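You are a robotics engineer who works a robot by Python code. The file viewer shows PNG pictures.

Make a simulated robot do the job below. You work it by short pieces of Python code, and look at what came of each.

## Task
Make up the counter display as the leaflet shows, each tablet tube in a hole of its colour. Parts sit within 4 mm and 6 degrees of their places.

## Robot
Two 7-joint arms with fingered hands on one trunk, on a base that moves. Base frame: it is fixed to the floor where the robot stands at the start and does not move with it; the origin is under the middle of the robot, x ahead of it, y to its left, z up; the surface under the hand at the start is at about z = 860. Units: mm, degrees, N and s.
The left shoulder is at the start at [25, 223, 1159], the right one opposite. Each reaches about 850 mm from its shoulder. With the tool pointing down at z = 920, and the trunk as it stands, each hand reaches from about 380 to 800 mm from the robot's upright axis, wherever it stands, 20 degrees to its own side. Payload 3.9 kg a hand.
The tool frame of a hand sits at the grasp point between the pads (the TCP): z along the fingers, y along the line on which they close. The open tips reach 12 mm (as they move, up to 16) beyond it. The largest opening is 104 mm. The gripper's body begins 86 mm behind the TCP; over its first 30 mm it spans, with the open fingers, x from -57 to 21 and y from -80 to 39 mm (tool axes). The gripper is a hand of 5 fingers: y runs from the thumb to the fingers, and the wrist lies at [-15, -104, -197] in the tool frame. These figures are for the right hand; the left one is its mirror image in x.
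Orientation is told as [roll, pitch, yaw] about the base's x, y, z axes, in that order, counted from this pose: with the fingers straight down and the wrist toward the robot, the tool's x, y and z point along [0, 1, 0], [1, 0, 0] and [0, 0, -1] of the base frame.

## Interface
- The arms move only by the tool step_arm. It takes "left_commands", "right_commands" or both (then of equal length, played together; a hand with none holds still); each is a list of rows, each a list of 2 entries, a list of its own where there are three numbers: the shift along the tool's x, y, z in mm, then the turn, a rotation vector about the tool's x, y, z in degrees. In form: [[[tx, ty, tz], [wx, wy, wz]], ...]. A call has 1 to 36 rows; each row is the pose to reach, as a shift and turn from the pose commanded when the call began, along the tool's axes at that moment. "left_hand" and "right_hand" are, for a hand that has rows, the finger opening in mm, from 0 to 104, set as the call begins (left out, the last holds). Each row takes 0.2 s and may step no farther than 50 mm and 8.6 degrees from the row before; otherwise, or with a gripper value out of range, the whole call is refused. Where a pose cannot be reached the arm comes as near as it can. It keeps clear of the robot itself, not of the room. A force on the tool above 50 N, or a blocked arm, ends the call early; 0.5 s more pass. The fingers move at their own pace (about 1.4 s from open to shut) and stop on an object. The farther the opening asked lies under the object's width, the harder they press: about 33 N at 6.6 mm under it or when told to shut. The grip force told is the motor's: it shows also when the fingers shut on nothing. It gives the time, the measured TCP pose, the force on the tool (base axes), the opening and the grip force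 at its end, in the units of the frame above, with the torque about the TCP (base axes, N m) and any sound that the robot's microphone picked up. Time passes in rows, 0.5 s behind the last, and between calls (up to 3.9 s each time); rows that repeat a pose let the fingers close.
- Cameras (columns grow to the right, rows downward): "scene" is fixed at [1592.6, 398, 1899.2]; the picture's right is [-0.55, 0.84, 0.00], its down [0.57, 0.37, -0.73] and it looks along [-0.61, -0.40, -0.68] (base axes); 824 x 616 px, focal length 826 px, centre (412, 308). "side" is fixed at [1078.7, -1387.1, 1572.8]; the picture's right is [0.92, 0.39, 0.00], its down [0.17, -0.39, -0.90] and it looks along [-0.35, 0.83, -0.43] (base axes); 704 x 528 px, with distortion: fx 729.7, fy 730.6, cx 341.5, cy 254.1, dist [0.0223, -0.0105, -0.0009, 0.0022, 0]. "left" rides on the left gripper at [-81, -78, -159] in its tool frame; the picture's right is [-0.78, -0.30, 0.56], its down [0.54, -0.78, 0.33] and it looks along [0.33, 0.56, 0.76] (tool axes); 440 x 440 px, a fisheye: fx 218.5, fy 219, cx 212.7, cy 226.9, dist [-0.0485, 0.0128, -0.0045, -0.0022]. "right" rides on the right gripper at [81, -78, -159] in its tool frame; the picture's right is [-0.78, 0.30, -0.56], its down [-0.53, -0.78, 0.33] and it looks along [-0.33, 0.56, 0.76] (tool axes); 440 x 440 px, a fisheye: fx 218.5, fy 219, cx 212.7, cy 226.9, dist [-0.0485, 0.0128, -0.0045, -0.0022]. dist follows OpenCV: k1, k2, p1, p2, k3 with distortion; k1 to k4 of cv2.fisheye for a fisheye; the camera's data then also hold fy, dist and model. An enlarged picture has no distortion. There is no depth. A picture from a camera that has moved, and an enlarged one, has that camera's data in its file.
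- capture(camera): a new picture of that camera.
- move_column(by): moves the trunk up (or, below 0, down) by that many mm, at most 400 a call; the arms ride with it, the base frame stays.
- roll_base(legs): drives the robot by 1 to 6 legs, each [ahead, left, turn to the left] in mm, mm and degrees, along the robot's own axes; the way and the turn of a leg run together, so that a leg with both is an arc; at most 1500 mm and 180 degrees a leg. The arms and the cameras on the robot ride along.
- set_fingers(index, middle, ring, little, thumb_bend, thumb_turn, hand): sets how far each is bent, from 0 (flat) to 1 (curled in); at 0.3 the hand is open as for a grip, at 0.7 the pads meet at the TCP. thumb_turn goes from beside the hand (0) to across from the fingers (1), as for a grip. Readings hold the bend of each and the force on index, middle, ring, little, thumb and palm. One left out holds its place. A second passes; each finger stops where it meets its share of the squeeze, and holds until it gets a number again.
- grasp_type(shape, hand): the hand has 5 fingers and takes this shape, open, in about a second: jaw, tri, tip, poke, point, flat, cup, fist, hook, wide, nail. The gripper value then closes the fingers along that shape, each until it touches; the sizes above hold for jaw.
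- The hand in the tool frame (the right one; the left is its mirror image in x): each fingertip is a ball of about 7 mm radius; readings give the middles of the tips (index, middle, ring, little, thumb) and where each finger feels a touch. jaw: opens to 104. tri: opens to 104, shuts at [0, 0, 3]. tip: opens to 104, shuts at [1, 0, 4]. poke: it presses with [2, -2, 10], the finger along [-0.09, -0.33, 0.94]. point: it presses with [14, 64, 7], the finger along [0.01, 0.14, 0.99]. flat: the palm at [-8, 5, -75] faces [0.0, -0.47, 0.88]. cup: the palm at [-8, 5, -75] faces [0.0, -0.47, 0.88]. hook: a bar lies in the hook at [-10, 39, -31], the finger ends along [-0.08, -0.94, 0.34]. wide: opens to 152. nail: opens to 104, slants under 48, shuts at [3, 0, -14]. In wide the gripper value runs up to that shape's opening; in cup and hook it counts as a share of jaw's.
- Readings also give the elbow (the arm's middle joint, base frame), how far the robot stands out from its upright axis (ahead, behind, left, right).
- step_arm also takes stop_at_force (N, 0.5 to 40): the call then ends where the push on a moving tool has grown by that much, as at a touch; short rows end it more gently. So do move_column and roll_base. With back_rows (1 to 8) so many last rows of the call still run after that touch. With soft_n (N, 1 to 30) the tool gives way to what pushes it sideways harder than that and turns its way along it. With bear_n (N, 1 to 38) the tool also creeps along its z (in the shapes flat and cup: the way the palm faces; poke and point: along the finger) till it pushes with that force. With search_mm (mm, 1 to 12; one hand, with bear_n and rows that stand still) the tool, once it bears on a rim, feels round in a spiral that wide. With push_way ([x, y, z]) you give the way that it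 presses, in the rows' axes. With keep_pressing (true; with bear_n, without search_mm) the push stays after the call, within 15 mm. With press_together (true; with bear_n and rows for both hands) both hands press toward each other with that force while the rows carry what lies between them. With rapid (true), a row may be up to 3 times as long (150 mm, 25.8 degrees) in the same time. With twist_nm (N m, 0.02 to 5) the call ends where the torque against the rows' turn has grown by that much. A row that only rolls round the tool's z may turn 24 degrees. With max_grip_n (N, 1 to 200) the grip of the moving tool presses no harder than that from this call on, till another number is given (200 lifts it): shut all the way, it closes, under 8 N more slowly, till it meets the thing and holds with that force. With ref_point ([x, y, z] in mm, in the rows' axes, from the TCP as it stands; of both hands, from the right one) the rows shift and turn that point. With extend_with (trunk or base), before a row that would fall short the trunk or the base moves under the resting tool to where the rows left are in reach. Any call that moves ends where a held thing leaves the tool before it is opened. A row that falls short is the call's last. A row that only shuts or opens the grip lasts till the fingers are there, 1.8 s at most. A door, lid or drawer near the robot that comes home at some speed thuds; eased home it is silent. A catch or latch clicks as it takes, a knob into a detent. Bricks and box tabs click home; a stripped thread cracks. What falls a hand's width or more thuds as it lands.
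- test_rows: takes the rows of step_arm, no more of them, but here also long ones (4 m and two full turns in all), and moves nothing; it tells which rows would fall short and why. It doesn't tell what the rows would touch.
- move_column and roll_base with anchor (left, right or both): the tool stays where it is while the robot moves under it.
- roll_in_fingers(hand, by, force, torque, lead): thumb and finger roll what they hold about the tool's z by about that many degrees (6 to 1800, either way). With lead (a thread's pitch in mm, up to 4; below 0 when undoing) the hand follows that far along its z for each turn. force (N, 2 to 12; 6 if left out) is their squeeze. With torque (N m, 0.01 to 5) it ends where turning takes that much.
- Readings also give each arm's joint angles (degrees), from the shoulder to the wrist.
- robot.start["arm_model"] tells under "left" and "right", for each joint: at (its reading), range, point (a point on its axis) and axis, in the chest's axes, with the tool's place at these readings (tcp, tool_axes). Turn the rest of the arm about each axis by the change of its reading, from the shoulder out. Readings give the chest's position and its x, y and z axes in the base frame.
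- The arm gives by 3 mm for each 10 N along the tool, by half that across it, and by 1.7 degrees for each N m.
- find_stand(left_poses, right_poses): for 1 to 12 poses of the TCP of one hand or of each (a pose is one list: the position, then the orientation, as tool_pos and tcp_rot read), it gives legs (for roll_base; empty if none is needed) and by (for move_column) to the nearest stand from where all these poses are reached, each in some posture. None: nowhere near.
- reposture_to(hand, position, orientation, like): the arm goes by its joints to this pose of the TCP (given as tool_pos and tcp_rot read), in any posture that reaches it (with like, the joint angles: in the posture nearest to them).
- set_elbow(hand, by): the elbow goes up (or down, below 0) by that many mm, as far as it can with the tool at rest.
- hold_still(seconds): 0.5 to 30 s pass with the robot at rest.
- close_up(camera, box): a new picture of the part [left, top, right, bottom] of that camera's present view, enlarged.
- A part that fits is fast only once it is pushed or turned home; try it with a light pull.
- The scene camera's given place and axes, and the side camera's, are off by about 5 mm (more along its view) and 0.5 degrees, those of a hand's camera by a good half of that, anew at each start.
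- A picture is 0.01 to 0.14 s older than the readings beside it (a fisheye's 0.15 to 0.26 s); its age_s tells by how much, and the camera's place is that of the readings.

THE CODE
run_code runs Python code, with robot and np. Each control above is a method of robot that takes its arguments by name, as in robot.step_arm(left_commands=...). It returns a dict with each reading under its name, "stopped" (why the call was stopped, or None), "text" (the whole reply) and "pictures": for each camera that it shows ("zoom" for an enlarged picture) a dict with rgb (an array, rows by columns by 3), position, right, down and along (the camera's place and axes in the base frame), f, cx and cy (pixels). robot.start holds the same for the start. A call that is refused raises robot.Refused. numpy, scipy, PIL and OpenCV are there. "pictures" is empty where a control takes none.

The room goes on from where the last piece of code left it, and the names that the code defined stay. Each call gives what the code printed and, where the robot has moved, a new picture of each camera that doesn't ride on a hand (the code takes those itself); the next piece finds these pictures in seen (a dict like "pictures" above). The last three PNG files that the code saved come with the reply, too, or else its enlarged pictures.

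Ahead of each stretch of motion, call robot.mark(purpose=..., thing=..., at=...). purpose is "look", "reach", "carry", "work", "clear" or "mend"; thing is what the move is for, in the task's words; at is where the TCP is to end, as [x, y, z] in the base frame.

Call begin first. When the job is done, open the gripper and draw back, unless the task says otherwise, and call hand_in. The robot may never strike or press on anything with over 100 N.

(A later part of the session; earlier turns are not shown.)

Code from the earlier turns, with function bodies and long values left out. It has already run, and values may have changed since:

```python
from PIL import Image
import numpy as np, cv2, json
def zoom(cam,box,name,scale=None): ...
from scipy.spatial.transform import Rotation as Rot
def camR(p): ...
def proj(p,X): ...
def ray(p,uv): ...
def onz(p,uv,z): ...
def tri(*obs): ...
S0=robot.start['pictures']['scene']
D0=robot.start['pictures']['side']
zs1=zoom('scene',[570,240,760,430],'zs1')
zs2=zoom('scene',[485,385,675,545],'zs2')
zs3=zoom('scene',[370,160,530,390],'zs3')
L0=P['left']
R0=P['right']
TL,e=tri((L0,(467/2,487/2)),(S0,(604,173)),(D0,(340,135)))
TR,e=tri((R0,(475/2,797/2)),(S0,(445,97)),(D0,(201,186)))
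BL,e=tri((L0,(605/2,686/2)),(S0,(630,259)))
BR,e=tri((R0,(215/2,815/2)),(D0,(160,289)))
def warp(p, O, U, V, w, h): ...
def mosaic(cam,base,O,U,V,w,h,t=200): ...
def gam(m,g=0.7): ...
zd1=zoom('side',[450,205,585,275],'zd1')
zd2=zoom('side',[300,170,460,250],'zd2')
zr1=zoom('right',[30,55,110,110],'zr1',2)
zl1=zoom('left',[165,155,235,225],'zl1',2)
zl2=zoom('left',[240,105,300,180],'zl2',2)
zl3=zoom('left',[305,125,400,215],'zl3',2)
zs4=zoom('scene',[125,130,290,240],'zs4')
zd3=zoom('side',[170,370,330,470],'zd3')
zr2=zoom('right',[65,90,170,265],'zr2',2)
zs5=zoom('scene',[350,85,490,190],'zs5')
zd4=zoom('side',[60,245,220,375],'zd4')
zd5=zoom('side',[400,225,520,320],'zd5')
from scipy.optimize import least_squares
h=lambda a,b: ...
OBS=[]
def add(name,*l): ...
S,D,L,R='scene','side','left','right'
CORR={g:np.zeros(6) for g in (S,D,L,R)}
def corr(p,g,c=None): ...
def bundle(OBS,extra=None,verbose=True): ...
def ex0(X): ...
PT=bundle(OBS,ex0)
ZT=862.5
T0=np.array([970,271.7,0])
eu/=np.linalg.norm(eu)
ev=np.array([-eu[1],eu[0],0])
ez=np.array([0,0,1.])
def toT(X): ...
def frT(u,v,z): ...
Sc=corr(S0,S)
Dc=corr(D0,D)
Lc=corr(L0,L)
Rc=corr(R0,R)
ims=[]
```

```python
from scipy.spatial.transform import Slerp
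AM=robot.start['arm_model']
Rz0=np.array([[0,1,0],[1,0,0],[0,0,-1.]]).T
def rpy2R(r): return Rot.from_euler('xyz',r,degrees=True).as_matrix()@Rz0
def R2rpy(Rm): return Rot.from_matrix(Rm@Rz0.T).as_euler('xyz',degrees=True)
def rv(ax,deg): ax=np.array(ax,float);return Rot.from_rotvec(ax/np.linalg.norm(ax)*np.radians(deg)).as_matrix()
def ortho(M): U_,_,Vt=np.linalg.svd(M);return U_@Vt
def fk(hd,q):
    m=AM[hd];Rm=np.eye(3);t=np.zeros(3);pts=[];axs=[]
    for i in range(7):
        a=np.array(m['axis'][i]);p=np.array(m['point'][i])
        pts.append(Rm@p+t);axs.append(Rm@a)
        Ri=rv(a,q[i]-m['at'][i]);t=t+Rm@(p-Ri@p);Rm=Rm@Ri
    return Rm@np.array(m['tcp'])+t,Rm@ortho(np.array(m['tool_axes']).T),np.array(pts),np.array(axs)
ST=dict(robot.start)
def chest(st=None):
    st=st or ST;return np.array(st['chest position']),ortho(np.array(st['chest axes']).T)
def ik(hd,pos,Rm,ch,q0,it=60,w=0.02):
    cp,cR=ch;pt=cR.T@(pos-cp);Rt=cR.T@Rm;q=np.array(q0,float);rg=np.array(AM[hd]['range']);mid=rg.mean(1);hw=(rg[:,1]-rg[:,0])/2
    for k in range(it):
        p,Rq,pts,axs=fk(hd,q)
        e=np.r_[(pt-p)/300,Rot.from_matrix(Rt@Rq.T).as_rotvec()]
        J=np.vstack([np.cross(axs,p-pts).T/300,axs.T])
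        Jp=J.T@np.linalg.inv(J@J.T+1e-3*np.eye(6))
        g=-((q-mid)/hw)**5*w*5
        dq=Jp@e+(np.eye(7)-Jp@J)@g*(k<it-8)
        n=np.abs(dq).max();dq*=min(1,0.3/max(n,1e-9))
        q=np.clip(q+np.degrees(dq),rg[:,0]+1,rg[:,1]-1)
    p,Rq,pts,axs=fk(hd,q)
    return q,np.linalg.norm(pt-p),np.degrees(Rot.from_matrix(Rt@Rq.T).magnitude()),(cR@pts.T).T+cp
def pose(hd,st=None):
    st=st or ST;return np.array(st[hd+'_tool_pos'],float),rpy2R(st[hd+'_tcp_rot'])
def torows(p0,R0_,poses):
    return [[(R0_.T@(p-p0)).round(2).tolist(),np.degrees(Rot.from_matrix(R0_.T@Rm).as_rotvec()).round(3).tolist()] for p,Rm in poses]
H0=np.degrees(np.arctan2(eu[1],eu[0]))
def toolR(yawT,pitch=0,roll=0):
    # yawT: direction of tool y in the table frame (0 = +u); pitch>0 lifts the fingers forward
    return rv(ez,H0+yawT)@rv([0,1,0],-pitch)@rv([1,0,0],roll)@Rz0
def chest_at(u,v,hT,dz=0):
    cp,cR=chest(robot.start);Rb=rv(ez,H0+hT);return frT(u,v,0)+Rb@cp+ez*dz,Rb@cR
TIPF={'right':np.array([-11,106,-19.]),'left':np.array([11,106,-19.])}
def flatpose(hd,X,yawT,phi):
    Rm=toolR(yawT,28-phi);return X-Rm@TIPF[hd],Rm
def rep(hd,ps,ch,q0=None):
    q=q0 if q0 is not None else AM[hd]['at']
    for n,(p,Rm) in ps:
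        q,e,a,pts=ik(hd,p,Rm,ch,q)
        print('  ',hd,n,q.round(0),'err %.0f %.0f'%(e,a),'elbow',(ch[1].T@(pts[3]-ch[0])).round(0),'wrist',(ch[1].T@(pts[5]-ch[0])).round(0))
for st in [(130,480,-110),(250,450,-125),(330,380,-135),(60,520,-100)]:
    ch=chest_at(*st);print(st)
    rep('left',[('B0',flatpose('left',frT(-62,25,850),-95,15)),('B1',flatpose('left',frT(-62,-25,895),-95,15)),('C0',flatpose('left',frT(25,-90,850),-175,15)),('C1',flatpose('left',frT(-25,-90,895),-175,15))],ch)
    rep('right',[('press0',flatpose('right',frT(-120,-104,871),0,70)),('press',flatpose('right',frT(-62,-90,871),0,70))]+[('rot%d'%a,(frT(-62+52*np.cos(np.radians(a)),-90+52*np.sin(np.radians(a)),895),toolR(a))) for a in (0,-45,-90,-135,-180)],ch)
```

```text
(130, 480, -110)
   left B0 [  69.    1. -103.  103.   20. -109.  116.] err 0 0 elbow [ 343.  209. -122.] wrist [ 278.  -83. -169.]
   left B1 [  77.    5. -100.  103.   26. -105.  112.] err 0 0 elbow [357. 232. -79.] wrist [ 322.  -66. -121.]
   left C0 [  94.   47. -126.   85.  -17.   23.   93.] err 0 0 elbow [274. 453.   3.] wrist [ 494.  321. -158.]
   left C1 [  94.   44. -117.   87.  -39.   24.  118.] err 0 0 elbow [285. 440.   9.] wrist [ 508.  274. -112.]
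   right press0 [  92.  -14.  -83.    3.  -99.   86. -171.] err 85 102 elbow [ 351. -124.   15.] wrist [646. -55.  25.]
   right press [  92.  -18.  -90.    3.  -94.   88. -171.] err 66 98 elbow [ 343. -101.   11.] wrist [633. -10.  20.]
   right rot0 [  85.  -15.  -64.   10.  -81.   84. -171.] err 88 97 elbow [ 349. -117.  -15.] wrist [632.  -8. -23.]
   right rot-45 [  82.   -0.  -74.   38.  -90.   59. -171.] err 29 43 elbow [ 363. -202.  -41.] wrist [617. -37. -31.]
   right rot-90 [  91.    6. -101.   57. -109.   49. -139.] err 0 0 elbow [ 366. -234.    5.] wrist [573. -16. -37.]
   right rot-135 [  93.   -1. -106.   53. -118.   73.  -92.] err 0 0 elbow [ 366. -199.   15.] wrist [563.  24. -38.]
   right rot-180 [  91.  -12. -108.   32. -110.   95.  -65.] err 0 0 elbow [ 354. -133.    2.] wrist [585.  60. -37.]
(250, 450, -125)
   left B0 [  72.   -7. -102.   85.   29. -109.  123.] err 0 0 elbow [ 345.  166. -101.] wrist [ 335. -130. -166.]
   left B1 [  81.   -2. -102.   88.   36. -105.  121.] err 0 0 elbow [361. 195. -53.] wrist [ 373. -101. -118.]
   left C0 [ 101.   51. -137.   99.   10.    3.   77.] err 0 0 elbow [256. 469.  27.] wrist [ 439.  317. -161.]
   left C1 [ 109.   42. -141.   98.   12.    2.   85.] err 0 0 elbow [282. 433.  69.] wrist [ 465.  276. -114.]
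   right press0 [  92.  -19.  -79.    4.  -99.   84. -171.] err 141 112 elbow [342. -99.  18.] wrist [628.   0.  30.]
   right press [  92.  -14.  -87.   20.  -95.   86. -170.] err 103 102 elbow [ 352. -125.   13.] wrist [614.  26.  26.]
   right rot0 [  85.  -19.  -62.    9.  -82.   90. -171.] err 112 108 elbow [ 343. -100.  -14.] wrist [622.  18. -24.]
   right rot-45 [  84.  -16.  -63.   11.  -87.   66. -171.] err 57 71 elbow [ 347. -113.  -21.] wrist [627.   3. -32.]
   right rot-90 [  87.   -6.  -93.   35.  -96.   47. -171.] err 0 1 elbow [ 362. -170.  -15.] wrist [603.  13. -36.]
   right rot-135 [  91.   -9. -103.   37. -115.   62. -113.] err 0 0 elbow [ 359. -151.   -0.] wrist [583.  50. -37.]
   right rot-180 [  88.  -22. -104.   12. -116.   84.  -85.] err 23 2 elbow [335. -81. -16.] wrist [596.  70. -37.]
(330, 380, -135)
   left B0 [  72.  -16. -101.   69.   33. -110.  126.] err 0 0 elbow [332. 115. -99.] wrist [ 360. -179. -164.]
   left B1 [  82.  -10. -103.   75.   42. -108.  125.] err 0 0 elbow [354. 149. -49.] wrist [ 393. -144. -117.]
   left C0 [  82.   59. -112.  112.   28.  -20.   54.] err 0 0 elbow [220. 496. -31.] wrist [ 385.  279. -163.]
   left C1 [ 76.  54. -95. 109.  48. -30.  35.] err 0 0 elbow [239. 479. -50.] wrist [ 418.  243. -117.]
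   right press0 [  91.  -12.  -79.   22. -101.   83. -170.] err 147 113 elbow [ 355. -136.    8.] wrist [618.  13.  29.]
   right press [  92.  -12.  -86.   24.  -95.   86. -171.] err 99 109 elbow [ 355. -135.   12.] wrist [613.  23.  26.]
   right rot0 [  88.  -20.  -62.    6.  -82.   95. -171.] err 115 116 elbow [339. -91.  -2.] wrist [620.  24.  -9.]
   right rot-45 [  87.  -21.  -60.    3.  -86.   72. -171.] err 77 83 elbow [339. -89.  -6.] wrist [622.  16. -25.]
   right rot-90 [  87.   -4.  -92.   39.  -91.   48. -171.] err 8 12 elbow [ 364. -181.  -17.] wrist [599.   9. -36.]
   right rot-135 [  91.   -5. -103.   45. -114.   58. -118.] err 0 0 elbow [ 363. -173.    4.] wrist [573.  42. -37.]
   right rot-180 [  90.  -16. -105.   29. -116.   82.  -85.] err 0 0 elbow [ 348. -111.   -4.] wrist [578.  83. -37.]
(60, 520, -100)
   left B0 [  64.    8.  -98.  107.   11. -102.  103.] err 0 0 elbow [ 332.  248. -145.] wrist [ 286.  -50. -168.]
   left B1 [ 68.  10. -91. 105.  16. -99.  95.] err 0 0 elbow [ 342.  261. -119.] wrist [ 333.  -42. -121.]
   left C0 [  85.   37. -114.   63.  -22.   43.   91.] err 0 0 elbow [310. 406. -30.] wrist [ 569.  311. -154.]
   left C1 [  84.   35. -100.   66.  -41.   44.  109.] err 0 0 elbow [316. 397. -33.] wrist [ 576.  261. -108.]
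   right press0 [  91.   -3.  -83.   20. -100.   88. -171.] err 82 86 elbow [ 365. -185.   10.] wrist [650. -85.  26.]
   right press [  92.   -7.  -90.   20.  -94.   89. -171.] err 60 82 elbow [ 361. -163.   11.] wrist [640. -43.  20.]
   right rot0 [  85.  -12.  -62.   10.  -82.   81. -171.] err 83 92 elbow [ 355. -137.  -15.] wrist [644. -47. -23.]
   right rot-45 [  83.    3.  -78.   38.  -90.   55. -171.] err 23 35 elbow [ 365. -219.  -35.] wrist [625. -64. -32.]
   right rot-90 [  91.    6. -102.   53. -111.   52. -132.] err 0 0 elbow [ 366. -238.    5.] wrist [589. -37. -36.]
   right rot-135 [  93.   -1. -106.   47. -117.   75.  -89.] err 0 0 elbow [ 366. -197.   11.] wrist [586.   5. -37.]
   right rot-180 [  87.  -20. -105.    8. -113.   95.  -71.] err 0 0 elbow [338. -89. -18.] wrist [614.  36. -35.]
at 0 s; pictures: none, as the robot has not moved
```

```python
qn=[75,50,-60,100,70,-80,20]
for st in [(100,450,-105),(150,450,-115),(60,470,-100),(220,420,-120)]:
    ch=chest_at(*st);print(st)
    rep('left',[('B0',flatpose('left',frT(-62,25,850),-105,20)),('B1',flatpose('left',frT(-62,-25,895),-105,20)),('C0',flatpose('left',frT(25,-90,850),-170,20)),('C1',flatpose('left',frT(-25,-90,895),-170,20))],ch,qn)
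    rep('right',[('press0',flatpose('right',frT(-120,-104,871),0,70)),('press',flatpose('right',frT(-62,-90,871),0,70))]+[('rot%d'%a,(frT(-62+52*np.cos(np.radians(a)),-90+52*np.sin(np.radians(a)),895),toolR(a))) for a in (0,-45,-90,-135,-180)],ch,qn)
for n,uv,z in [('x',(760,135),0),('x',(790,110),0),('t2',(152,303),0),('t2',(26,180),0),('t2',(268,170),0)]:
    print(n,toT(onz(Sc,uv,z)))
im=np.hstack([warp(p,frT(200,1500,0),-ev*4,-eu*4,750,650) for p in (Lc,Dc)])
Image.fromarray(im).save('floor.png')
```

```text
(100, 450, -105)
   left B0 [  49.    8.  -86.  117.    1. -108.   87.] err 0 0 elbow [ 285.  251. -214.] wrist [ 240.  -41. -150.]
   left B1 [  60.   11.  -84.  116.   14. -106.   88.] err 0 0 elbow [ 323.  267. -158.] wrist [ 286.  -28. -102.]
   left C0 [ 68.  52. -84.  95.  98. -37. -36.] err 0 0 elbow [239. 472. -79.] wrist [ 467.  282. -138.]
   left C1 [ 67.  46. -75.  97.  89. -45. -23.] err 0 0 elbow [263. 447. -87.] wrist [478. 233. -93.]
   right press0 [ 91.  11. -87.  48.  82. -92. -69.] err 0 0 elbow [ 364. -266.    5.] wrist [ 619. -103.   17.]
   right press [ 92.   9. -92.  55.  86. -91. -59.] err 0 0 elbow [ 365. -253.   14.] wrist [590. -50.  16.]
   right rot0 [ 78.   6. -69.  48. 100. -79. -69.] err 0 0 elbow [ 361. -236.  -60.] wrist [607. -62. -36.]
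   right rot-45 [ 76.  14. -73.  66.  78. -59. -13.] err 0 0 elbow [ 354. -282.  -69.] wrist [566. -68. -38.]
   right rot-90 [ 78.  15. -77.  74.  47. -67.  47.] err 0 0 elbow [ 354. -287.  -63.] wrist [533. -44. -39.]
   right rot-135 [ 82.  10. -85.  71.  42. -90.  91.] err 0 0 elbow [ 362. -257.  -43.] wrist [527.  -2. -40.]
   right rot-180 [  90.    1.  -99.   57.   64. -106.  129.] err 0 0 elbow [ 366. -206.   -2.] wrist [551.  31. -38.]
(150, 450, -115)
   left B0 [  53.    8.  -86.  112.    6. -112.   95.] err 0 0 elbow [ 299.  249. -197.] wrist [ 266.  -48. -148.]
   left B1 [  67.   12.  -88.  113.   21. -108.   99.] err 0 0 elbow [ 337.  274. -126.] wrist [ 309.  -27. -101.]
   left C0 [ 73.  60. -94. 102.  91. -28. -21.] err 0 0 elbow [212. 498. -53.] wrist [ 433.  309. -140.]
   left C1 [ 70.  54. -81. 103.  82. -39. -10.] err 0 0 elbow [237. 477. -68.] wrist [451. 264. -94.]
   right press0 [ 91. -16. -77.   3.  72. -88. -98.] err 8 2 elbow [ 348. -114.   13.] wrist [641. -35.  20.]
   right press [  97.  -22.  -74.    3.   71.  -84. -110.] err 95 22 elbow [332. -81.  43.] wrist [612.  29.  78.]
   right rot0 [ 84. -17. -57.   7.  90. -88. -94.] err 0 0 elbow [ 346. -109.  -17.] wrist [630.  -4. -34.]
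   right rot-45 [ 169.  -22.  -67.    3.   78. -109. -171.] err 771 149 elbow [ 87. -82. 294.] wrist [142.  29. 570.]
   right rot-90 [ 169.  -22.  -64.    3.   81. -101. -171.] err 796 176 elbow [ 86. -82. 294.] wrist [141.  28. 571.]
   right rot-135 [ 169.  -22.  -57.    3.   89.  -88. -171.] err 838 144 elbow [ 84. -83. 295.] wrist [140.  28. 571.]
   right rot-180 [ 169.  -22.  -55.    3.   92. -107. -171.] err 775 108 elbow [ 84. -83. 295.] wrist [139.  27. 572.]
(60, 470, -100)
   left B0 [  49.   13.  -85.  119.    2. -103.   82.] err 0 0 elbow [ 283.  277. -213.] wrist [ 249.  -17. -149.]
   left B1 [  60.   15.  -82.  118.   14. -101.   82.] err 0 0 elbow [ 318.  288. -160.] wrist [ 295.   -9. -102.]
   left C0 [ 65.  48. -77.  86. 104. -45. -47.] err 0 0 elbow [254. 453. -96.] wrist [ 502.  284. -136.]
   left C1 [ 65.  42. -69.  89.  94. -52. -35.] err 0 0 elbow [ 275.  428. -101.] wrist [509. 235. -91.]
   right press0 [ 91.  12. -88.  48.  82. -92. -64.] err 0 0 elbow [ 363. -272.    5.] wrist [ 620. -112.   17.]
   right press [ 92.   9. -92.  53.  86. -91. -56.] err 0 0 elbow [ 365. -253.   14.] wrist [596. -57.  16.]
   right rot0 [ 78.   6. -68.  47.  99. -77. -66.] err 0 0 elbow [ 361. -238.  -60.] wrist [612. -71. -35.]
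   right rot-45 [ 77.  14. -73.  65.  75. -58.  -9.] err 0 0 elbow [ 354. -283.  -67.] wrist [571. -73. -37.]
   right rot-90 [ 78.  14. -77.  72.  46. -68.  50.] err 0 0 elbow [ 354. -285.  -62.] wrist [540. -46. -39.]
   right rot-135 [ 82.   9. -85.  68.  42. -92.  93.] err 0 0 elbow [ 363. -252.  -41.] wrist [537.  -4. -39.]
   right rot-180 [  90.   -1.  -98.   52.   65. -107.  131.] err 0 0 elbow [ 366. -199.   -4.] wrist [565.  27. -38.]
(220, 420, -120)
   left B0 [  57.   -1.  -89.  101.   10. -113.  102.] err 0 0 elbow [ 313.  198. -178.] wrist [ 278. -102. -148.]
   left B1 [  73.    3.  -93.  103.   28. -108.  108.] err 0 0 elbow [353. 224. -94.] wrist [ 319.  -77. -100.]
   left C0 [  78.   57. -101.  108.   67.  -26.   10.] err 0 0 elbow [228. 488. -45.] wrist [ 413.  269. -141.]
   left C1 [ 72.  51. -84. 107.  67. -39.  10.] err 0 0 elbow [252. 464. -67.] wrist [436. 225. -95.]
   right press0 [  91.  -13.  -78.    3.   73.  -88. -104.] err 9 0 elbow [ 353. -129.   12.] wrist [649. -64.  18.]
   right press [ 100.  -22.  -75.    3.   73.  -82. -125.] err 138 33 elbow [330. -81.  56.] wrist [609.  29. 102.]
   right rot0 [ 84. -14. -58.   9.  92. -92. -98.] err 0 0 elbow [ 351. -124.  -20.] wrist [638. -26. -34.]
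   right rot-45 [ 76.   3. -64.  49.  83. -66. -39.] err 0 0 elbow [ 359. -223.  -71.] wrist [599. -43. -36.]
   right rot-90 [ 77.   8. -73.  63.  55. -61.  24.] err 0 0 elbow [ 358. -251.  -68.] wrist [561. -27. -38.]
   right rot-135 [ 79.   5. -79.  63.  38. -81.  74.] err 0 0 elbow [ 362. -231.  -55.] wrist [544.  11. -39.]
   right rot-180 [  85.   -4.  -88.   50.   48. -101.  111.] err 0 0 elbow [ 363. -181.  -28.] wrist [559.  50. -38.]
x [-2635.9 -1011.3     0. ]
x [-2925.8 -1032.9     0. ]
t2 [ -161.2 -1828.6     0. ]
t2 [ -153.6 -2822.9     0. ]
t2 [ -914.  -2223.7    -0. ]
at 0 s; pictures: floor.png
```

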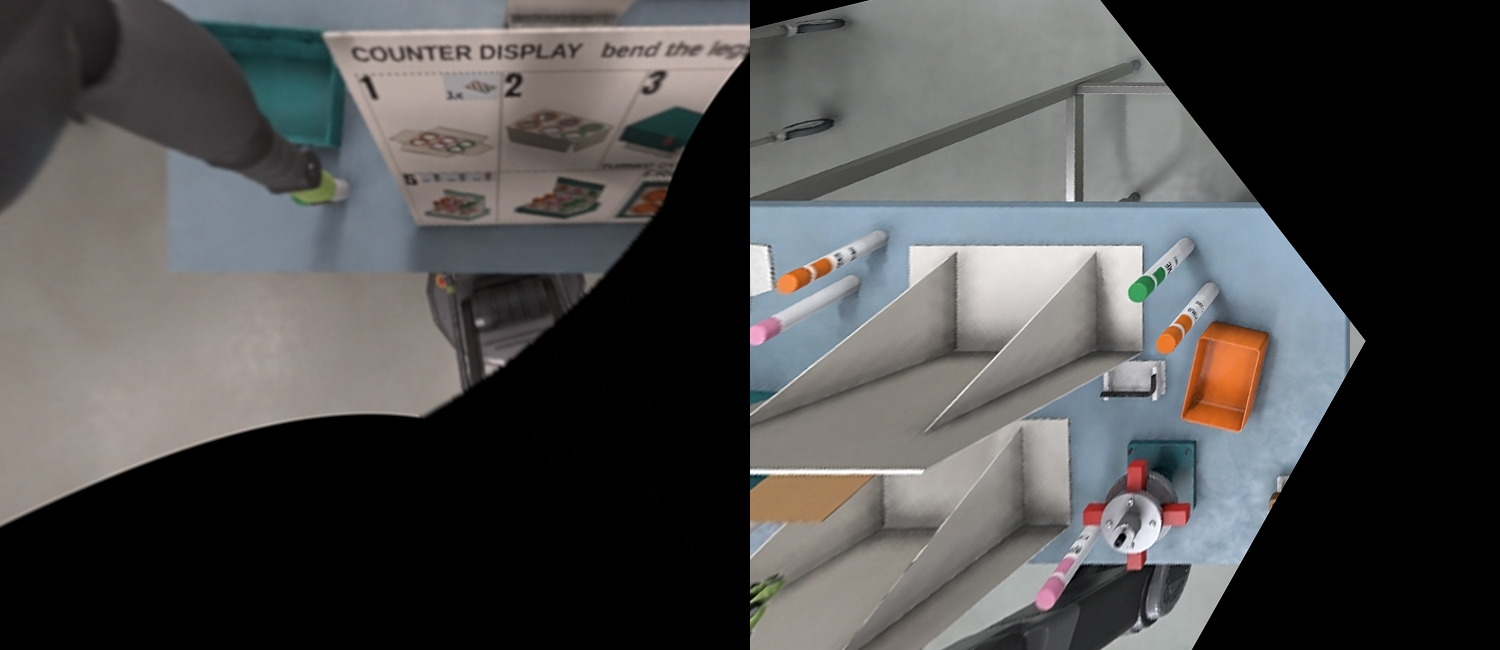

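```python
LOG=[]
def upd(r,show=True):
    for k,v in r.items():
        if k not in('pictures','text'): ST[k]=v
    LOG.append(r['text'])
    if show:
        s='t=%.1f stopped=%s'%(r.get('time',-1),r['stopped'])
        for hd in('left','right'):
            if hd+'_tool_pos' in r:
                s+='\n %s T%s rot%s F%s w=%s g=%s q=%s'%(hd[0],toT(r[hd+'_tool_pos']),np.array(r[hd+'_tcp_rot']),np.array(r[hd+'_wrist_force']),r[hd+'_width'],r[hd+'_finger_force'],np.round(r[hd+'_joint angles']).astype(int).tolist())
        known=[k+':' for k in r]
        extra=[l for l in r['text'].split('\n') if not any(l.startswith(k) for k in known)]
        print(s,'\n',' | '.join(extra))
    return r
def angd(A,B): return np.degrees(Rot.from_matrix(A.T@B).magnitude())
def dense(ps,blend):
    # polyline through poses, corners rounded over 'blend' mm
    P_=[];Q=[]
    for (p0,A),(p1,B) in zip(ps[:-1],ps[1:]):
        n=max(2,int(max(np.linalg.norm(p1-p0),angd(A,B)*4)));w=Rot.from_matrix(A.T@B).as_rotvec()
        for t in np.arange(n)/n: P_.append(p0+(p1-p0)*t);Q.append(Rot.from_matrix(A@Rot.from_rotvec(w*t).as_matrix()).as_quat())
    P_.append(ps[-1][0]);Q.append(Rot.from_matrix(ps[-1][1]).as_quat());P_=np.array(P_);Q=np.array(Q)
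    for i in range(1,len(Q)):
        if Q[i]@Q[i-1]<0: Q[i]*=-1
    if blend and len(ps)>2:
        Z=np.hstack([P_,Q]);Z2=Z.copy();n=len(Z)
        for i in range(n):
            k=int(min(blend,i,n-1-i));Z2[i]=Z[i-k:i+k+1].mean(0)
        P_,Q=Z2[:,:3],Z2[:,3:]
    return P_,Rot.from_quat(Q)
def sample(ps,mm=40,deg=7.5,blend=30,n=None,ease=2.0):
    P_,Q=dense(ps,blend)
    d=np.maximum(np.linalg.norm(np.diff(P_,axis=0),axis=1)/mm,np.degrees((Q[:-1].inv()*Q[1:]).magnitude())/deg)
    c=np.r_[0,np.cumsum(d+1e-9)]
    def wts(n): i=np.arange(n)+.5;return np.minimum(1,np.minimum((i+.5)/ease,(n-i)/ease)) if ease else np.ones(n)
    if n is None:
        n=max(1,int(np.ceil(c[-1])))
        while wts(n).max()/wts(n).sum()*c[-1]>1.0: n+=1
    s=np.cumsum(wts(n));s=s/s[-1]*c[-1];x=np.interp(s,c,np.arange(len(c)))
    sl=Slerp(np.arange(len(c)),Q)
    return [(np.array([np.interp(t,np.arange(len(c)),P_[:,k]) for k in range(3)]),sl(min(t,len(c)-1)).as_matrix()) for t in x]
def plan(left=None,right=None,mm=40,deg=7.5,blend=30,ease=2.0,hold=0):
    W={h_:[pose(h_)]+list(w) for h_,w in(('left',left),('right',right)) if w is not None}
    n=max(len(sample(w,mm,deg,blend,None,ease)) for w in W.values())
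    out={h_:sample(w,mm,deg,blend,n,ease) for h_,w in W.items()}
    return {h_:o+[o[-1]]*hold for h_,o in out.items()}
def run(pl,show=True,**kw):
    n=len(next(iter(pl.values())));k=int(np.ceil(n/36));cuts=np.linspace(0,n,k+1).round().astype(int)
    base={h_:pose(h_) for h_ in pl}
    for a,b in zip(cuts[:-1],cuts[1:]):
        args={h_+'_commands':torows(*base[h_],pl[h_][a:b]) for h_ in pl}
        r=upd(robot.step_arm(**args,**kw),show and b==n)
        if r['stopped']:
            if not(show and b==n): upd(r)
            break
        base={h_:pl[h_][b-1] for h_ in pl}
    return r
def go(left=None,right=None,mm=40,deg=7.5,blend=30,ease=2.0,hold=0,show=True,**kw):
    return run(plan(left,right,mm,deg,blend,ease,hold),show,**kw)
def test(left=None,right=None):
    a={h_+'_commands':torows(*pose(h_),w) for h_,w in(('left',left),('right',right)) if w is not None}
    t=robot.test_rows(**a)['text'];print(t);return t
def virt(ps,st):
    x,y,hh=ST['robot x, y, heading'];Rn=rv(ez,hh);Rb=rv(ez,H0+st[2]);o=frT(st[0],st[1],0)
    return [(np.array([x,y,0])+Rn@Rb.T@(p-o),Rn@Rb.T@Rm) for p,Rm in ps]
st=(50,465,-98)
lp=[flatpose('left',frT(-62,45,900),-103,20),flatpose('left',frT(-62,25,850),-103,20),flatpose('left',frT(-62,-25,895),-103,20),flatpose('left',frT(20,20,900),-135,20),flatpose('left',frT(50,-90,850),-175,20),flatpose('left',frT(-25,-90,895),-175,20)]
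test(left=virt(lp,st))
rp=[flatpose('right',frT(-120,-104,950),0,70),flatpose('right',frT(-120,-104,871),0,70)]
test(right=virt(rp,st))
```

```text
every row is in reach
left fingertips at the last pose, as now bent (base frame): [[533.0, 42.0, 868.0], [550.0, 45.0, 867.0], [566.0, 48.0, 872.0], [580.0, 57.0, 890.0], [513.0, 156.0, 853.0]]
right hand would fall short: row 1, 2 (row 1: joint 7 at its end (1 is at the shoulder); short by 125.0 mm and 67.0 degrees; another posture of the arm reaches the last pose; with extend_with the robot looks for a place from which the rows are in reach)
right fingertips at the last pose, as now bent (base frame): [[578.0, -142.0, 889.0], [594.0, -140.0, 887.0], [611.0, -135.0, 890.0], [624.0, -122.0, 906.0], [595.0, -227.0, 968.0]]
at 0 s; pictures: scene, side
```

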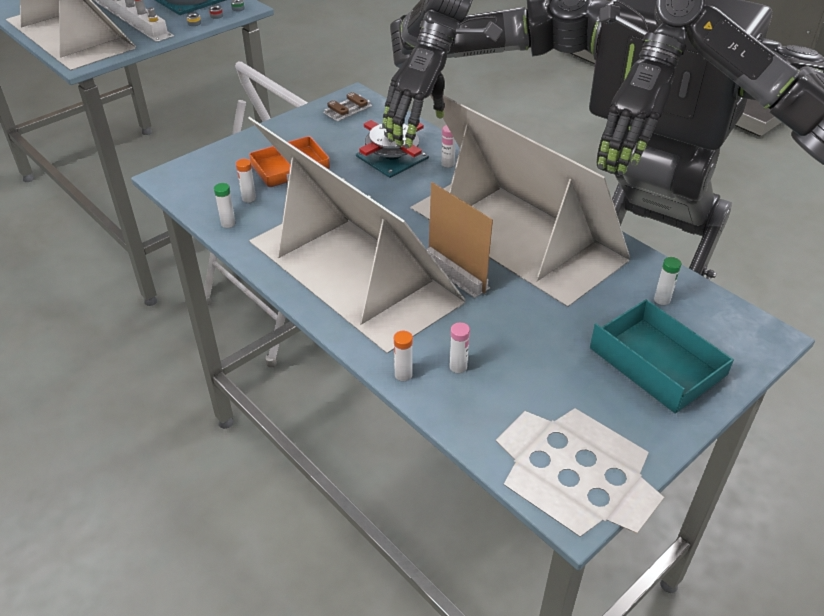

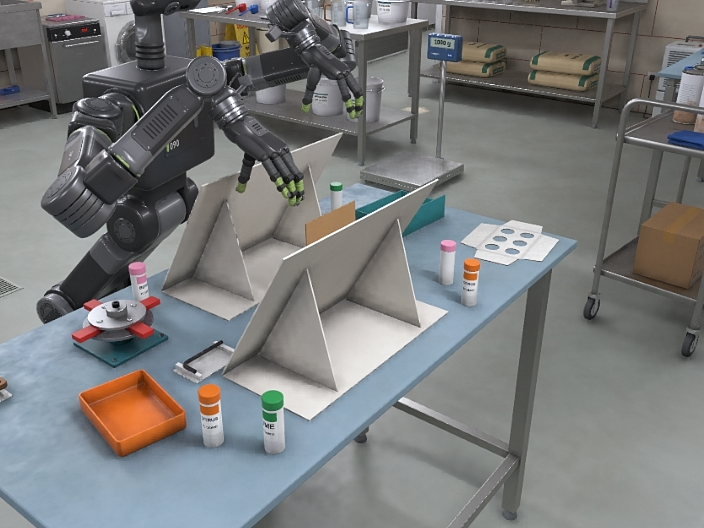

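```python
uvs=np.array([(391,343),(485,272),(689,348),(597,417),(495,302),(561,328),(627,352),(452,336),(518,360),(584,385),(407,408),(578,470),(607,467),(678,416)],float)
def mdl(x):
    a1,a2=np.radians(x[6]),np.radians(x[7]);Lg=45
    X=[(-80.2,-52.2,0),(-80.2,52.2,0),(80.2,52.2,0),(80.2,-52.2,0)]+[(i*52,24,0) for i in(-1,0,1)]+[(i*52,-24,0) for i in(-1,0,1)]
    X+=[(s*66.6,-52.2-Lg*np.cos(a1),-Lg*np.sin(a1)) for s in(-1,1)]+[(80.2+Lg*np.cos(a2),s*38.8,-Lg*np.sin(a2)) for s in(-1,1)]
    Y=np.array(X)@Rot.from_rotvec(x[:3]).as_matrix().T
    return Y[:,:2]*x[3]/(1+Y[:,2:]*x[8]/1000)+x[4:6]
r0=(Rot.from_euler('x',122,degrees=True)*Rot.from_euler('z',-35,degrees=True)).as_rotvec()
s=least_squares(lambda x:(mdl(x)-uvs).ravel(),np.r_[r0,1.5,540,345,90,90,0.5]);print(np.round(s.x,2).tolist(),np.abs(s.fun).max())
ic=np.mean([PT[n] for n in['h++','h+-','h+0','h-+','h--','h-0']],0)
ia=PT['h++']+PT['h-+']-PT['h+-']-PT['h--'];ia[2]=0;ia/=np.linalg.norm(ia);ib=np.cross(ia,ez)
print(toT(ic),np.degrees(np.arctan2(ia@ev,ia@eu)))
for n in sorted(PT):
    if n[0] in 'idh': print(n,np.array([(PT[n]-ic)@ia,(PT[n]-ic)@ib]))
im=warp(corr(zs2,S),ic+ib*110+ia*140,-ia*.25,-ib*.25,1120,880);Image.fromarray(im).save('blank.png')
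```

```text
[2.05, 0.65, -0.36, 1.56, 539.9, 344.26, 89.34, 89.85, -0.03] 1.7008487811971804
[-120.2 -104.   864.8] 96.59877272062319
d++ [80.2 52.5]
d+- [-80.2  51.8]
d-+ [ 79.8 -52.1]
d-- [-80.3 -52.3]
h++ [51.9 24. ]
h+- [-51.9  23.9]
h+0 [-0.1 24. ]
h-+ [ 52.  -23.9]
h-- [-51.9 -23.9]
h-0 [ -0.1 -24. ]
iA+ [ 66.4 -96.3]
iA- [-66.8 -96.5]
iB+ [124.   39.2]
iB- [124.1 -38.3]
iC+ [66.2 96.9]
iC- [-67.   96.4]
iD+ [-124.5   39. ]
iD- [-124.6  -38.6]
at 0 s; pictures: blank.png
```

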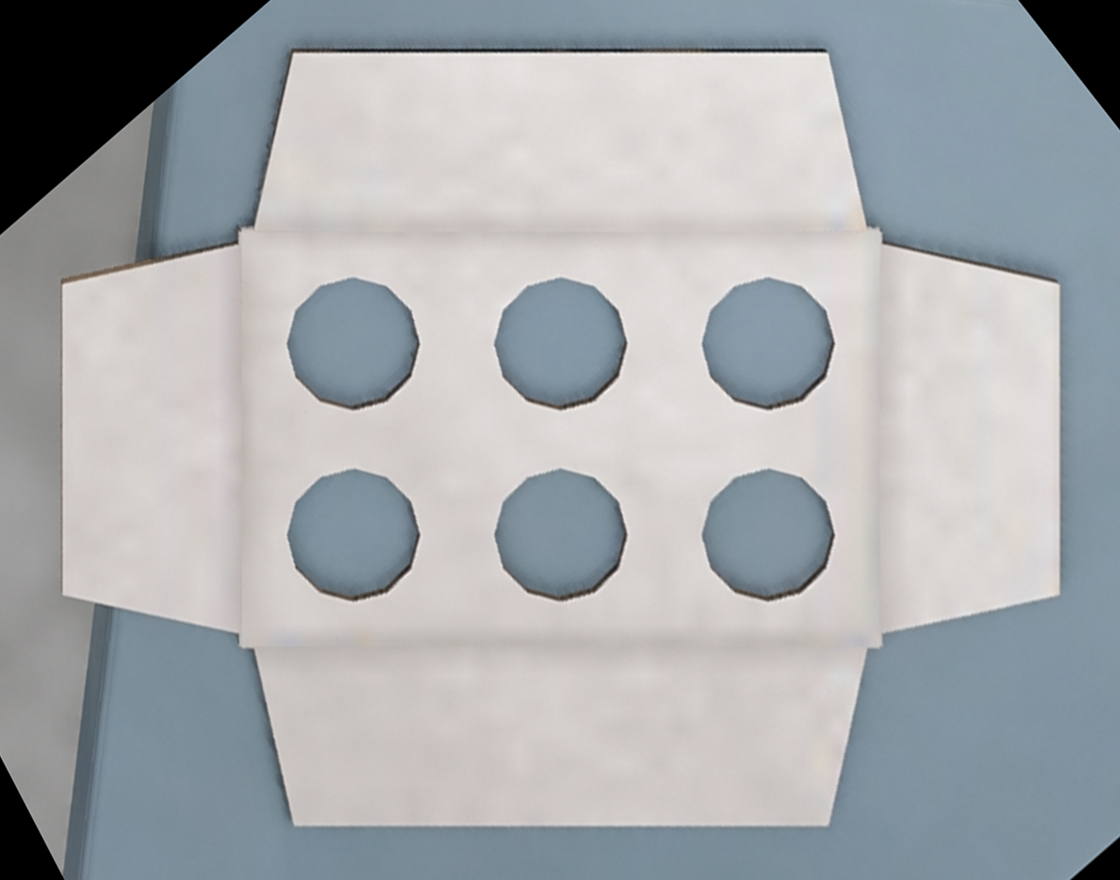

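```python
print(tri((Lc,(467/2,487/2)),(Sc,(604,173)),(Dc,(340,135))),tri((Rc,(475/2,797/2)),(Sc,(445,97)),(Dc,(201,186))))
pl_,Rl=pose('left');pr_,Rr=pose('right')
pl=plan(left=[(pl_+[25,45,20],Rl)],right=[(pr_+[15,0,85],Rr)])
t=test(**pl)
if 'every row is in reach' in t:
    robot.mark(purpose='reach',thing='insert of the counter display',at=(pr_+[15,0,85]).tolist())
    r=run(pl)
    print(r['text'])
```

```text
(array([ 464.5,   40.5, 1126.8]), [3.7, 4.2, 5.7]) (array([ 361.3, -344.1, 1119.5]), [18.8, 19.4, 5.3])
every row is in reach
left fingertips at the last pose, as now bent (base frame): [[516.0, 92.0, 1184.0], [517.0, 109.0, 1183.0], [518.0, 126.0, 1187.0], [515.0, 141.0, 1206.0], [399.0, 98.0, 1185.0]]
right fingertips at the last pose, as now bent (base frame): [[545.0, -297.0, 1190.0], [546.0, -314.0, 1189.0], [546.0, -331.0, 1193.0], [544.0, -346.0, 1212.0], [428.0, -303.0, 1191.0]]
t=2.0 stopped=None
 l T[-452.5 -296.6 1187.8] rot[0.2 0.1 0.1] F[0.1 0.5 0. ] w=103.2 g=0.0 q=[115, 33, -74, 106, 80, -101, 70]
 r T[-323.8 -677.3 1194.2] rot[0.3 0.2 0.1] F[0.1 0.1 0.5] w=103.8 g=0.1 q=[99, 55, -53, 100, -105, 104, -142] 
 
time: 2.0
left_tool_pos: [457.4, 98.7, 1187.8]
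left_tcp_rot: [0.2, 0.1, 0.1]
left_wrist_force: [0.1, 0.5, 0.0]
left_ft_torque: [-0.01, 0.01, -0.04]
left_width: 103.2
left_finger_force: 0.0
left_shape: jaw
left_bend: [0.3, 0.3, 0.3, 0.3, 0.3, 0.97]
left_finger forces: [0.1, 0.0, 0.1, 0.0, 0.0, 0.0]
left_fingertips: [[-6.5, 57.9, 3.4], [11.8, 59.1, 3.9], [28.6, 59.2, 0.0], [42.9, 56.8, -19.1], [-0.4, -58.2, 2.5]]
left_joint angles: [114.8, 33.1, -73.7, 105.6, 79.8, -100.9, 69.7]
left_elbow: [287.2, 386.3, 1269.6]
right_tool_pos: [486.0, -302.1, 1194.2]
right_tcp_rot: [0.3, 0.2, 0.1]
right_wrist_force: [0.1, 0.1, 0.5]
right_ft_torque: [0.03, 0.0, 0.04]
right_width: 103.8
right_finger_force: 0.1
right_shape: jaw
right_bend: [0.3, 0.3, 0.3, 0.3, 0.3, 0.97]
right_finger forces: [0.0, 0.1, 0.0, 0.0, 0.0, 0.0]
right_fingertips: [[5.6, 57.7, 3.1], [-10.8, 58.6, 4.3], [-28.1, 58.3, 0.3], [-42.8, 57.3, -18.7], [-0.4, -58.9, 1.9]]
right_joint angles: [98.9, 54.8, -52.6, 100.0, -105.4, 103.5, -142.4]
right_elbow: [221.9, -481.2, 1193.5]
left joints allow a turn about the tool's z of: [140.0, -110.0]
right joints allow a turn about the tool's z of: [120.0, -20.0]
trunk travel left (down, up): [-275.0, 116.0]
robot x, y, heading: [1.0, 0.6, -0.1]
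stands out: [563.0, 381.0, 454.0, 561.0]
chest position: [-13.3, -1.0, 1159.1]
chest axes: [[0.9987, 0.0001, -0.0514], [0.0, 1.0, 0.0008], [0.0514, -0.0008, 0.9987]]
at 2 s; pictures: scene, side
```

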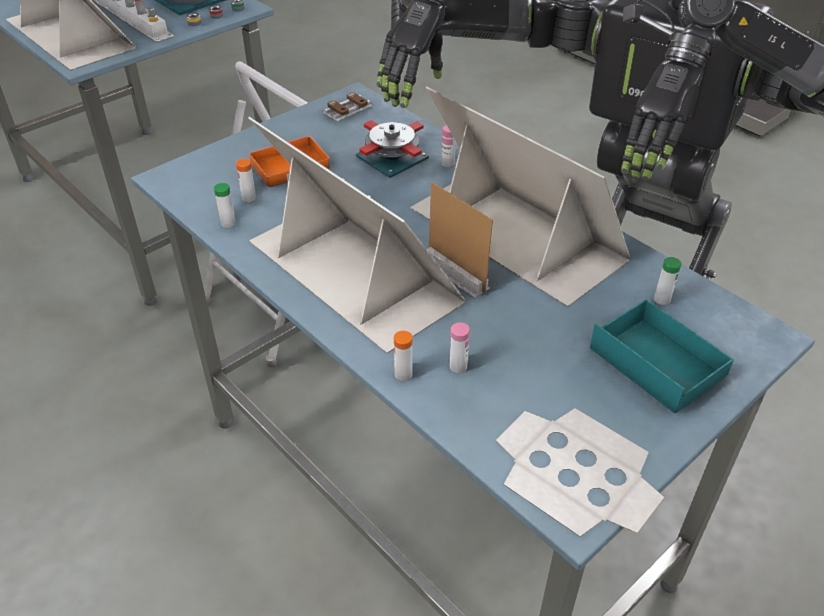

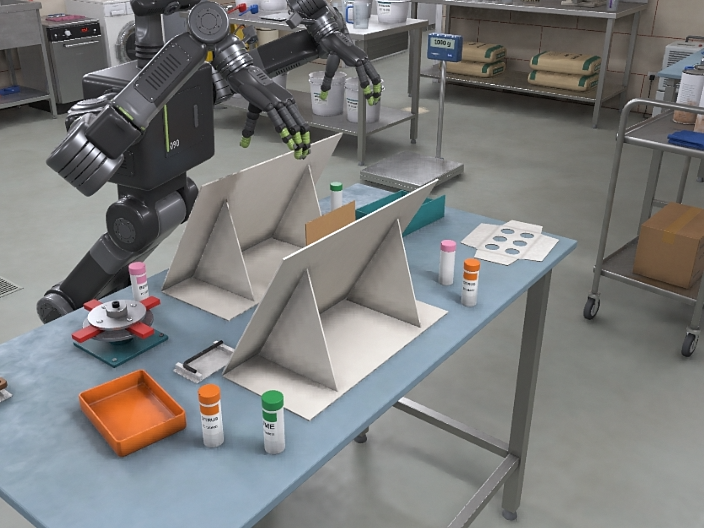

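```python
def baseT():
    x,y,hh=ST['robot x, y, heading'];t=toT([x,y,0]);return np.array([t[0],t[1],hh-H0])
def leg(a,b):
    th=np.radians(b[2]-a[2]);c,s=np.cos(np.radians(a[2])),np.sin(np.radians(a[2]))
    d=np.array([[c,s],[-s,c]])@(np.array(b[:2])-np.array(a[:2]))
    if abs(th)>1e-4: d=np.linalg.solve(np.array([[np.sin(th),-(1-np.cos(th))],[1-np.cos(th),np.sin(th)]])/th,d)
    return [round(float(d[0]),1),round(float(d[1]),1),round(float(b[2]-a[2]),2)]
def drive(wps,**kw):
    a=baseT();legs=[]
    for b in wps: legs.append(leg(a,b));a=b
    print('legs',legs);r=upd(robot.roll_base(legs=legs,**kw));print('base',baseT(),'want',wps[-1],ST['stands out']);return r
robot.mark(purpose='reach',thing='insert of the counter display',at=frT(-120,-104,875).tolist())
r=drive([(-1110,-440,0),(-1090,130,-22)])
```

```text
legs [[-230.9, 96.6, -14.5], [-89.7, 566.8, -22.0]]
t=7.2 stopped=None
 l T[-632.1   43.6 1187.3] rot[  0.1   0.1 -36.6] F[0.6 0.8 0.2] w=103.2 g=0.0 q=[115, 33, -74, 106, 80, -101, 70]
 r T[-754.8 -338.7 1193.4] rot[  0.1   0.1 -36.5] F[ 0.1  0.2 -0.3] w=103.8 g=0.0 q=[99, 55, -53, 100, -105, 104, -142] 
 
base [-1091.3   125.9   -21.8] want (-1090, 130, -22) [563.0, 381.0, 455.0, 561.0]
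at 7 s; pictures: scene, side
```

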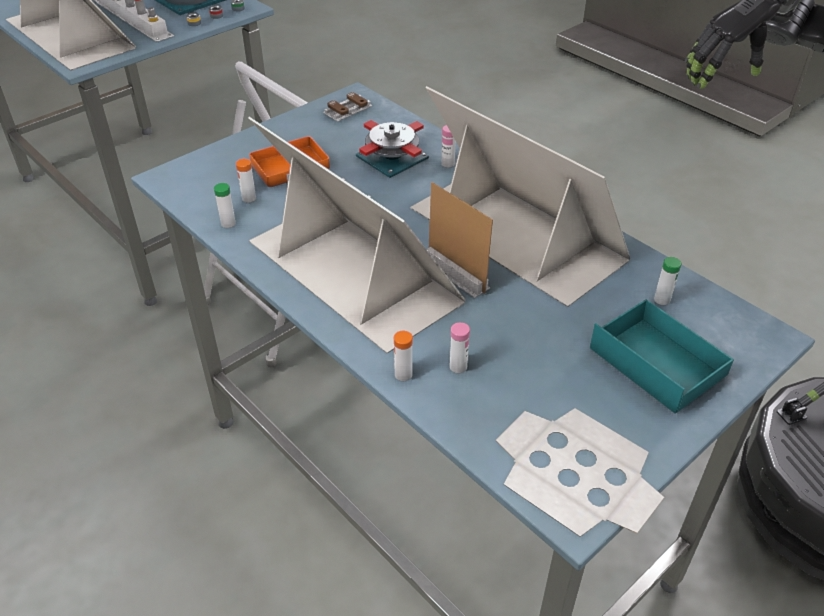

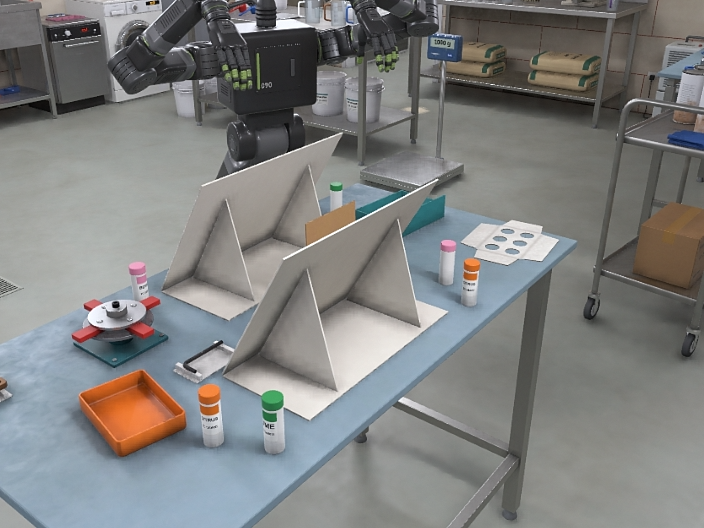

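```python
def cap(c):
    p=robot.capture(camera=c)['pictures'][c];return corr(p,c)
def zat(c,X,half,name=None,base=None,scale=None):
    b=base or cap(c);uv=proj(b,X);H,W=b['rgb'].shape[:2]
    box=[int(max(0,uv[:,0].min()-half)),int(max(0,uv[:,1].min()-half)),int(min(W,uv[:,0].max()+half)),int(min(H,uv[:,1].max()+half))]
    p=corr(robot.close_up(camera=c,box=box)['pictures']['zoom'],c)
    if name:
        im=Image.fromarray(p['rgb']);scale=scale or (2 if im.width<500 else 1)
        im.resize((im.width*scale,im.height*scale),Image.LANCZOS).save(name+'.png')
    return p
L1=cap('left');R1=cap('right')
x,y,hh=ST['robot x, y, heading'];Rb=rv(ez,hh)
ims=[]
for p in(corr(seen['scene'],S),L1,R1):
    im=warp(p,np.array([x,y,150])+Rb@[600,500,0],Rb@[0,-2,0],Rb@[-2,0,0],500,550)
    for k in range(0,550,50): cv2.line(im,(0,k),(500,k),(255,255,0),1);cv2.line(im,(k,0),(k,550),(255,255,0),1)
    ims.append(im)
Image.fromarray(np.hstack(ims)).save('base.png')
tr=[PT[n] for n in('tBL','tBR','tFL','tFR','tBLb','tBRb')]
ztl=zat('left',tr,6,'ztl',L1);ztr=zat('right',tr,6,'ztr',R1)
```

```text
at 7 s; pictures: base.png, ztl.png, ztr.png
```

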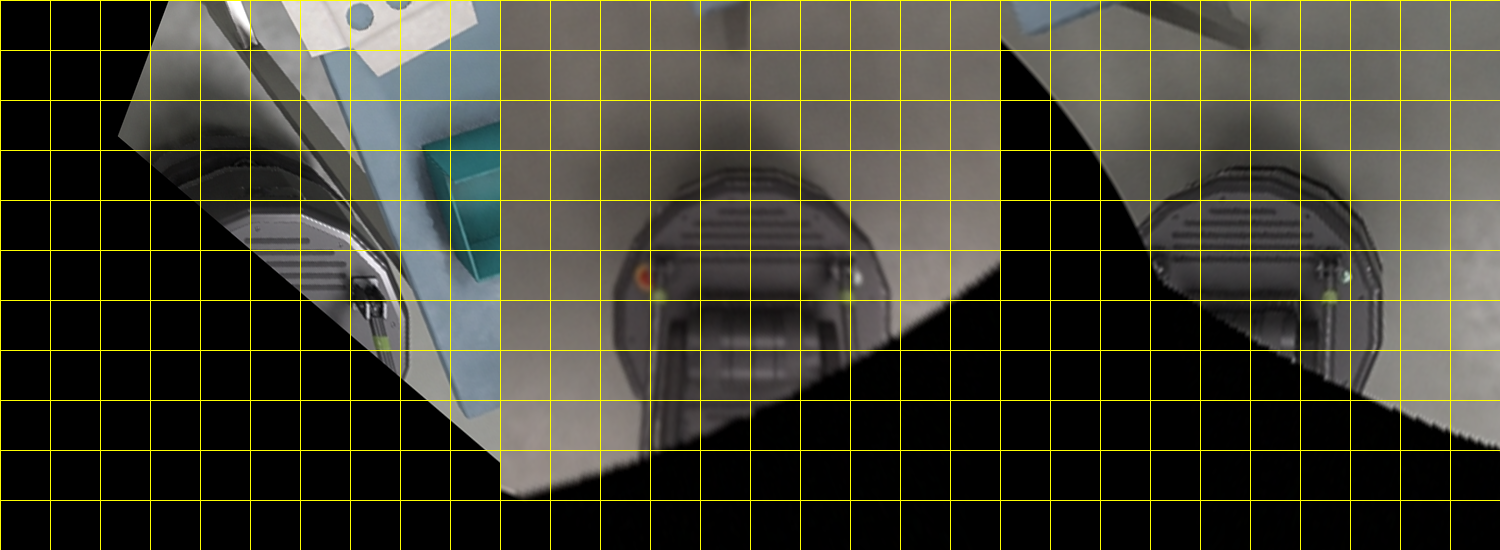

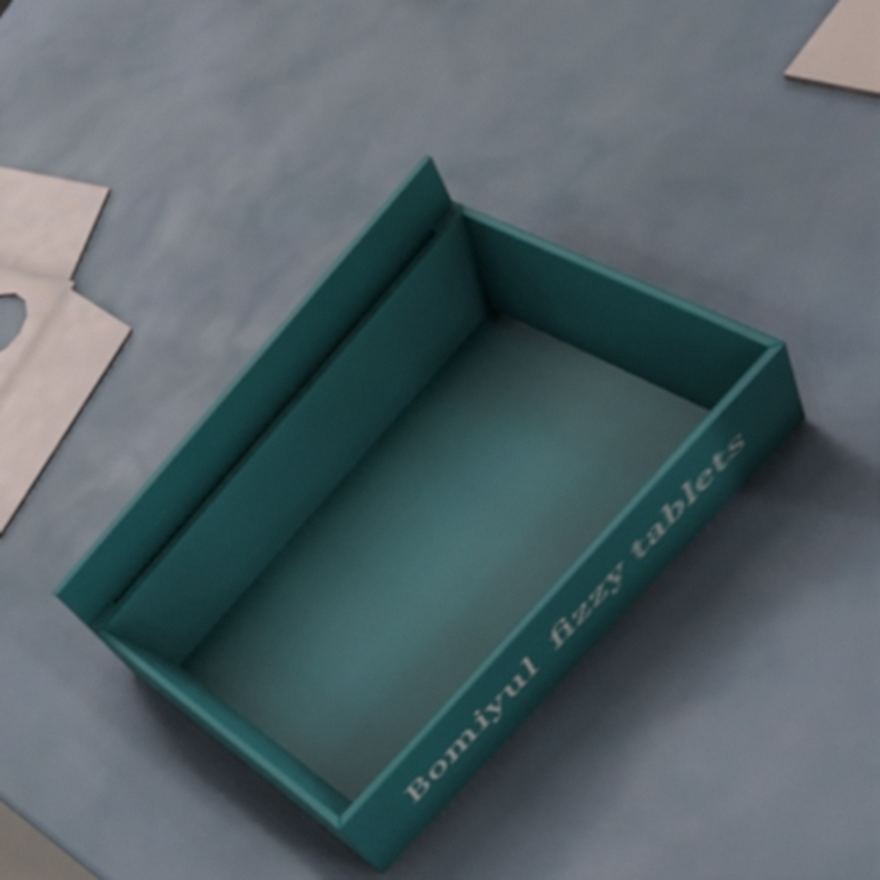

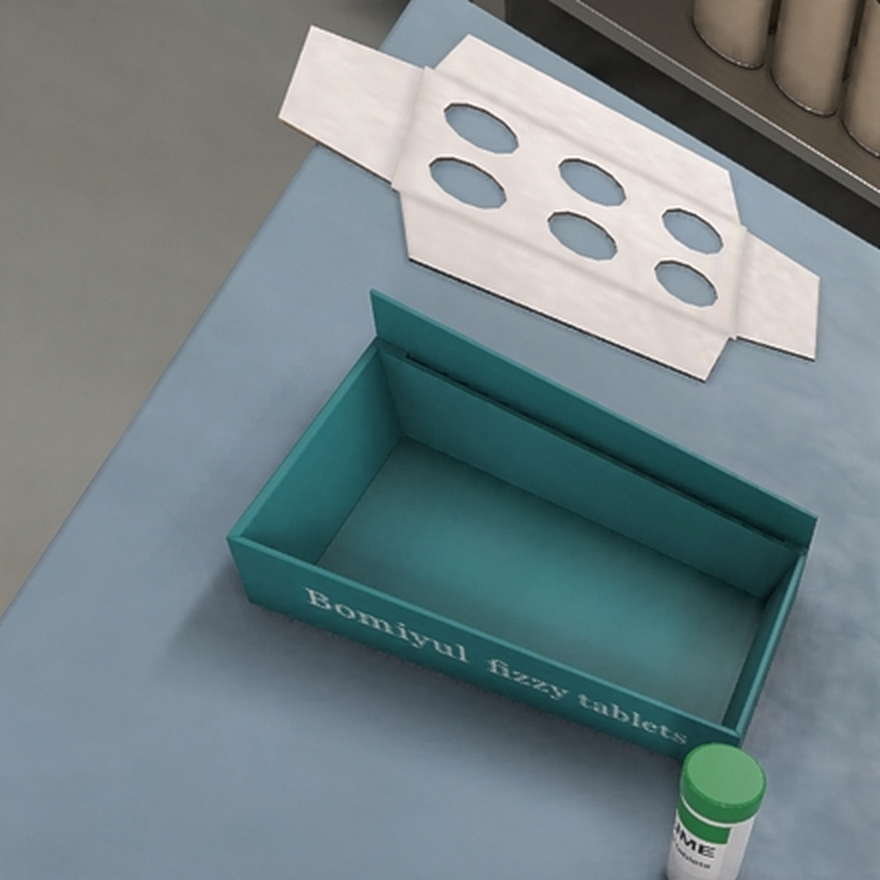

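```python
for n,uv in [('tBL',h(57,594)),('tBR',h(429,156)),('tFL',h(341,827)),('tFR',h(783,342)),('iA-',h(131,328)),('iA+',None)]:
    if uv: print('L',n,proj(ztl,PT[n])[0]*2,np.array(uv)*2)
for n,uv in [('tBL',h(372,290)),('tBR',h(816,518)),('tFL',h(227,540)),('tFR',h(740,735)),('iA-',h(705,379)),('iA+',h(409,258)),('h-0',h(582,235)),('G1',h(724,768))]:
    print('R',n,proj(ztr,PT[n])[0]*2,np.array(uv)*2)
tl=PT['tBL']-PT['tBR'];tl[2]=0;tl/=np.linalg.norm(tl);tb=np.cross(tl,ez)
tc=(PT['tBL']+PT['tBR']+PT['tFL']+PT['tFR'])/4;tc[2]=ZT
def toTray(X): return np.array([(X-tc)@tb,(X-tc)@tl,X[2]-ZT])
Q={}
for n,a,b in [('BL',(57,594),(372,290)),('BR',(429,156),(816,518)),('FL',(341,827),(227,540)),('FR',(783,342),(740,735)),('FLb',(383,871),(250,600)),('flBL',(183,664),(403,437)),('flBR',(499,314),(762,607)),('slL',(116,603),(408,355)),('slR',(433,231),(783,536))]:
    X,e=tri((ztl,h(*a)),(ztr,h(*b)));Q[n]=X;print(n,toTray(X),e)
for n in('tBL','tBR','tFL','tFR'):print(n,toTray(PT[n]))
print('floor FR',toTray(onz(corr(zs1,S),(342,258),ZT+2)),toT(tc),np.degrees(np.arctan2(tb@ev,tb@eu)))
im=np.hstack([warp(p,tc+tb*80+tl*105+ez*38,-tl*.25,-tb*.25,840,640) for p in(ztl,ztr)]);Image.fromarray(gam(im,.6)).save('tray.png')
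```

```text
L tBL [ 54.9 586.9] [ 57. 594.]
L tBR [429.  147.5] [429. 156.]
L tFL [340.9 819.3] [341. 827.]
L tFR [778.1 332.4] [783. 342.]
L iA- [131.8 323.6] [131. 328.]
R tBL [376.9 285.6] [372. 290.]
R tBR [822.3 514.5] [816. 518.]
R tFL [234.4 531.9] [227. 540.]
R tFR [744.  730.1] [740. 735.]
R iA- [708.6 378.2] [705. 379.]
R iA+ [413.9 254.2] [409. 258.]
R h-0 [586.6 233. ] [582. 235.]
R G1 [732.2 772. ] [724. 768.]
BL [66.4 94.6 57.9] [0.2, 0.2]
BR [ 65.7 -91.4  58.3] [0.6, 0.6]
FL [-69.7  94.7  34.9] [1.2, 1.2]
FR [-69.4 -91.6  36.6] [0.0, 0.0]
FLb [-69.5  94.7  -1.3] [0.5, 0.5]
flBL [47.3 82.3  2.5] [1.0, 1.0]
flBR [ 44.5 -78.8   1.7] [1.0, 1.0]
slL [62.4 82.7 36.2] [0.1, 0.1]
slR [ 61.1 -78.9  39.3] [0.3, 0.3]
tBL [67.8 93.3 59.8]
tBR [ 67.8 -93.6  59.7]
tFL [-68.3  92.9  37.9]
tFR [-67.3 -92.6  38.7]
floor FR [-58.8 -82.3   2. ] [-394.9 -153.8  862.5] -4.454273672344869
at 7 s; pictures: tray.png
```

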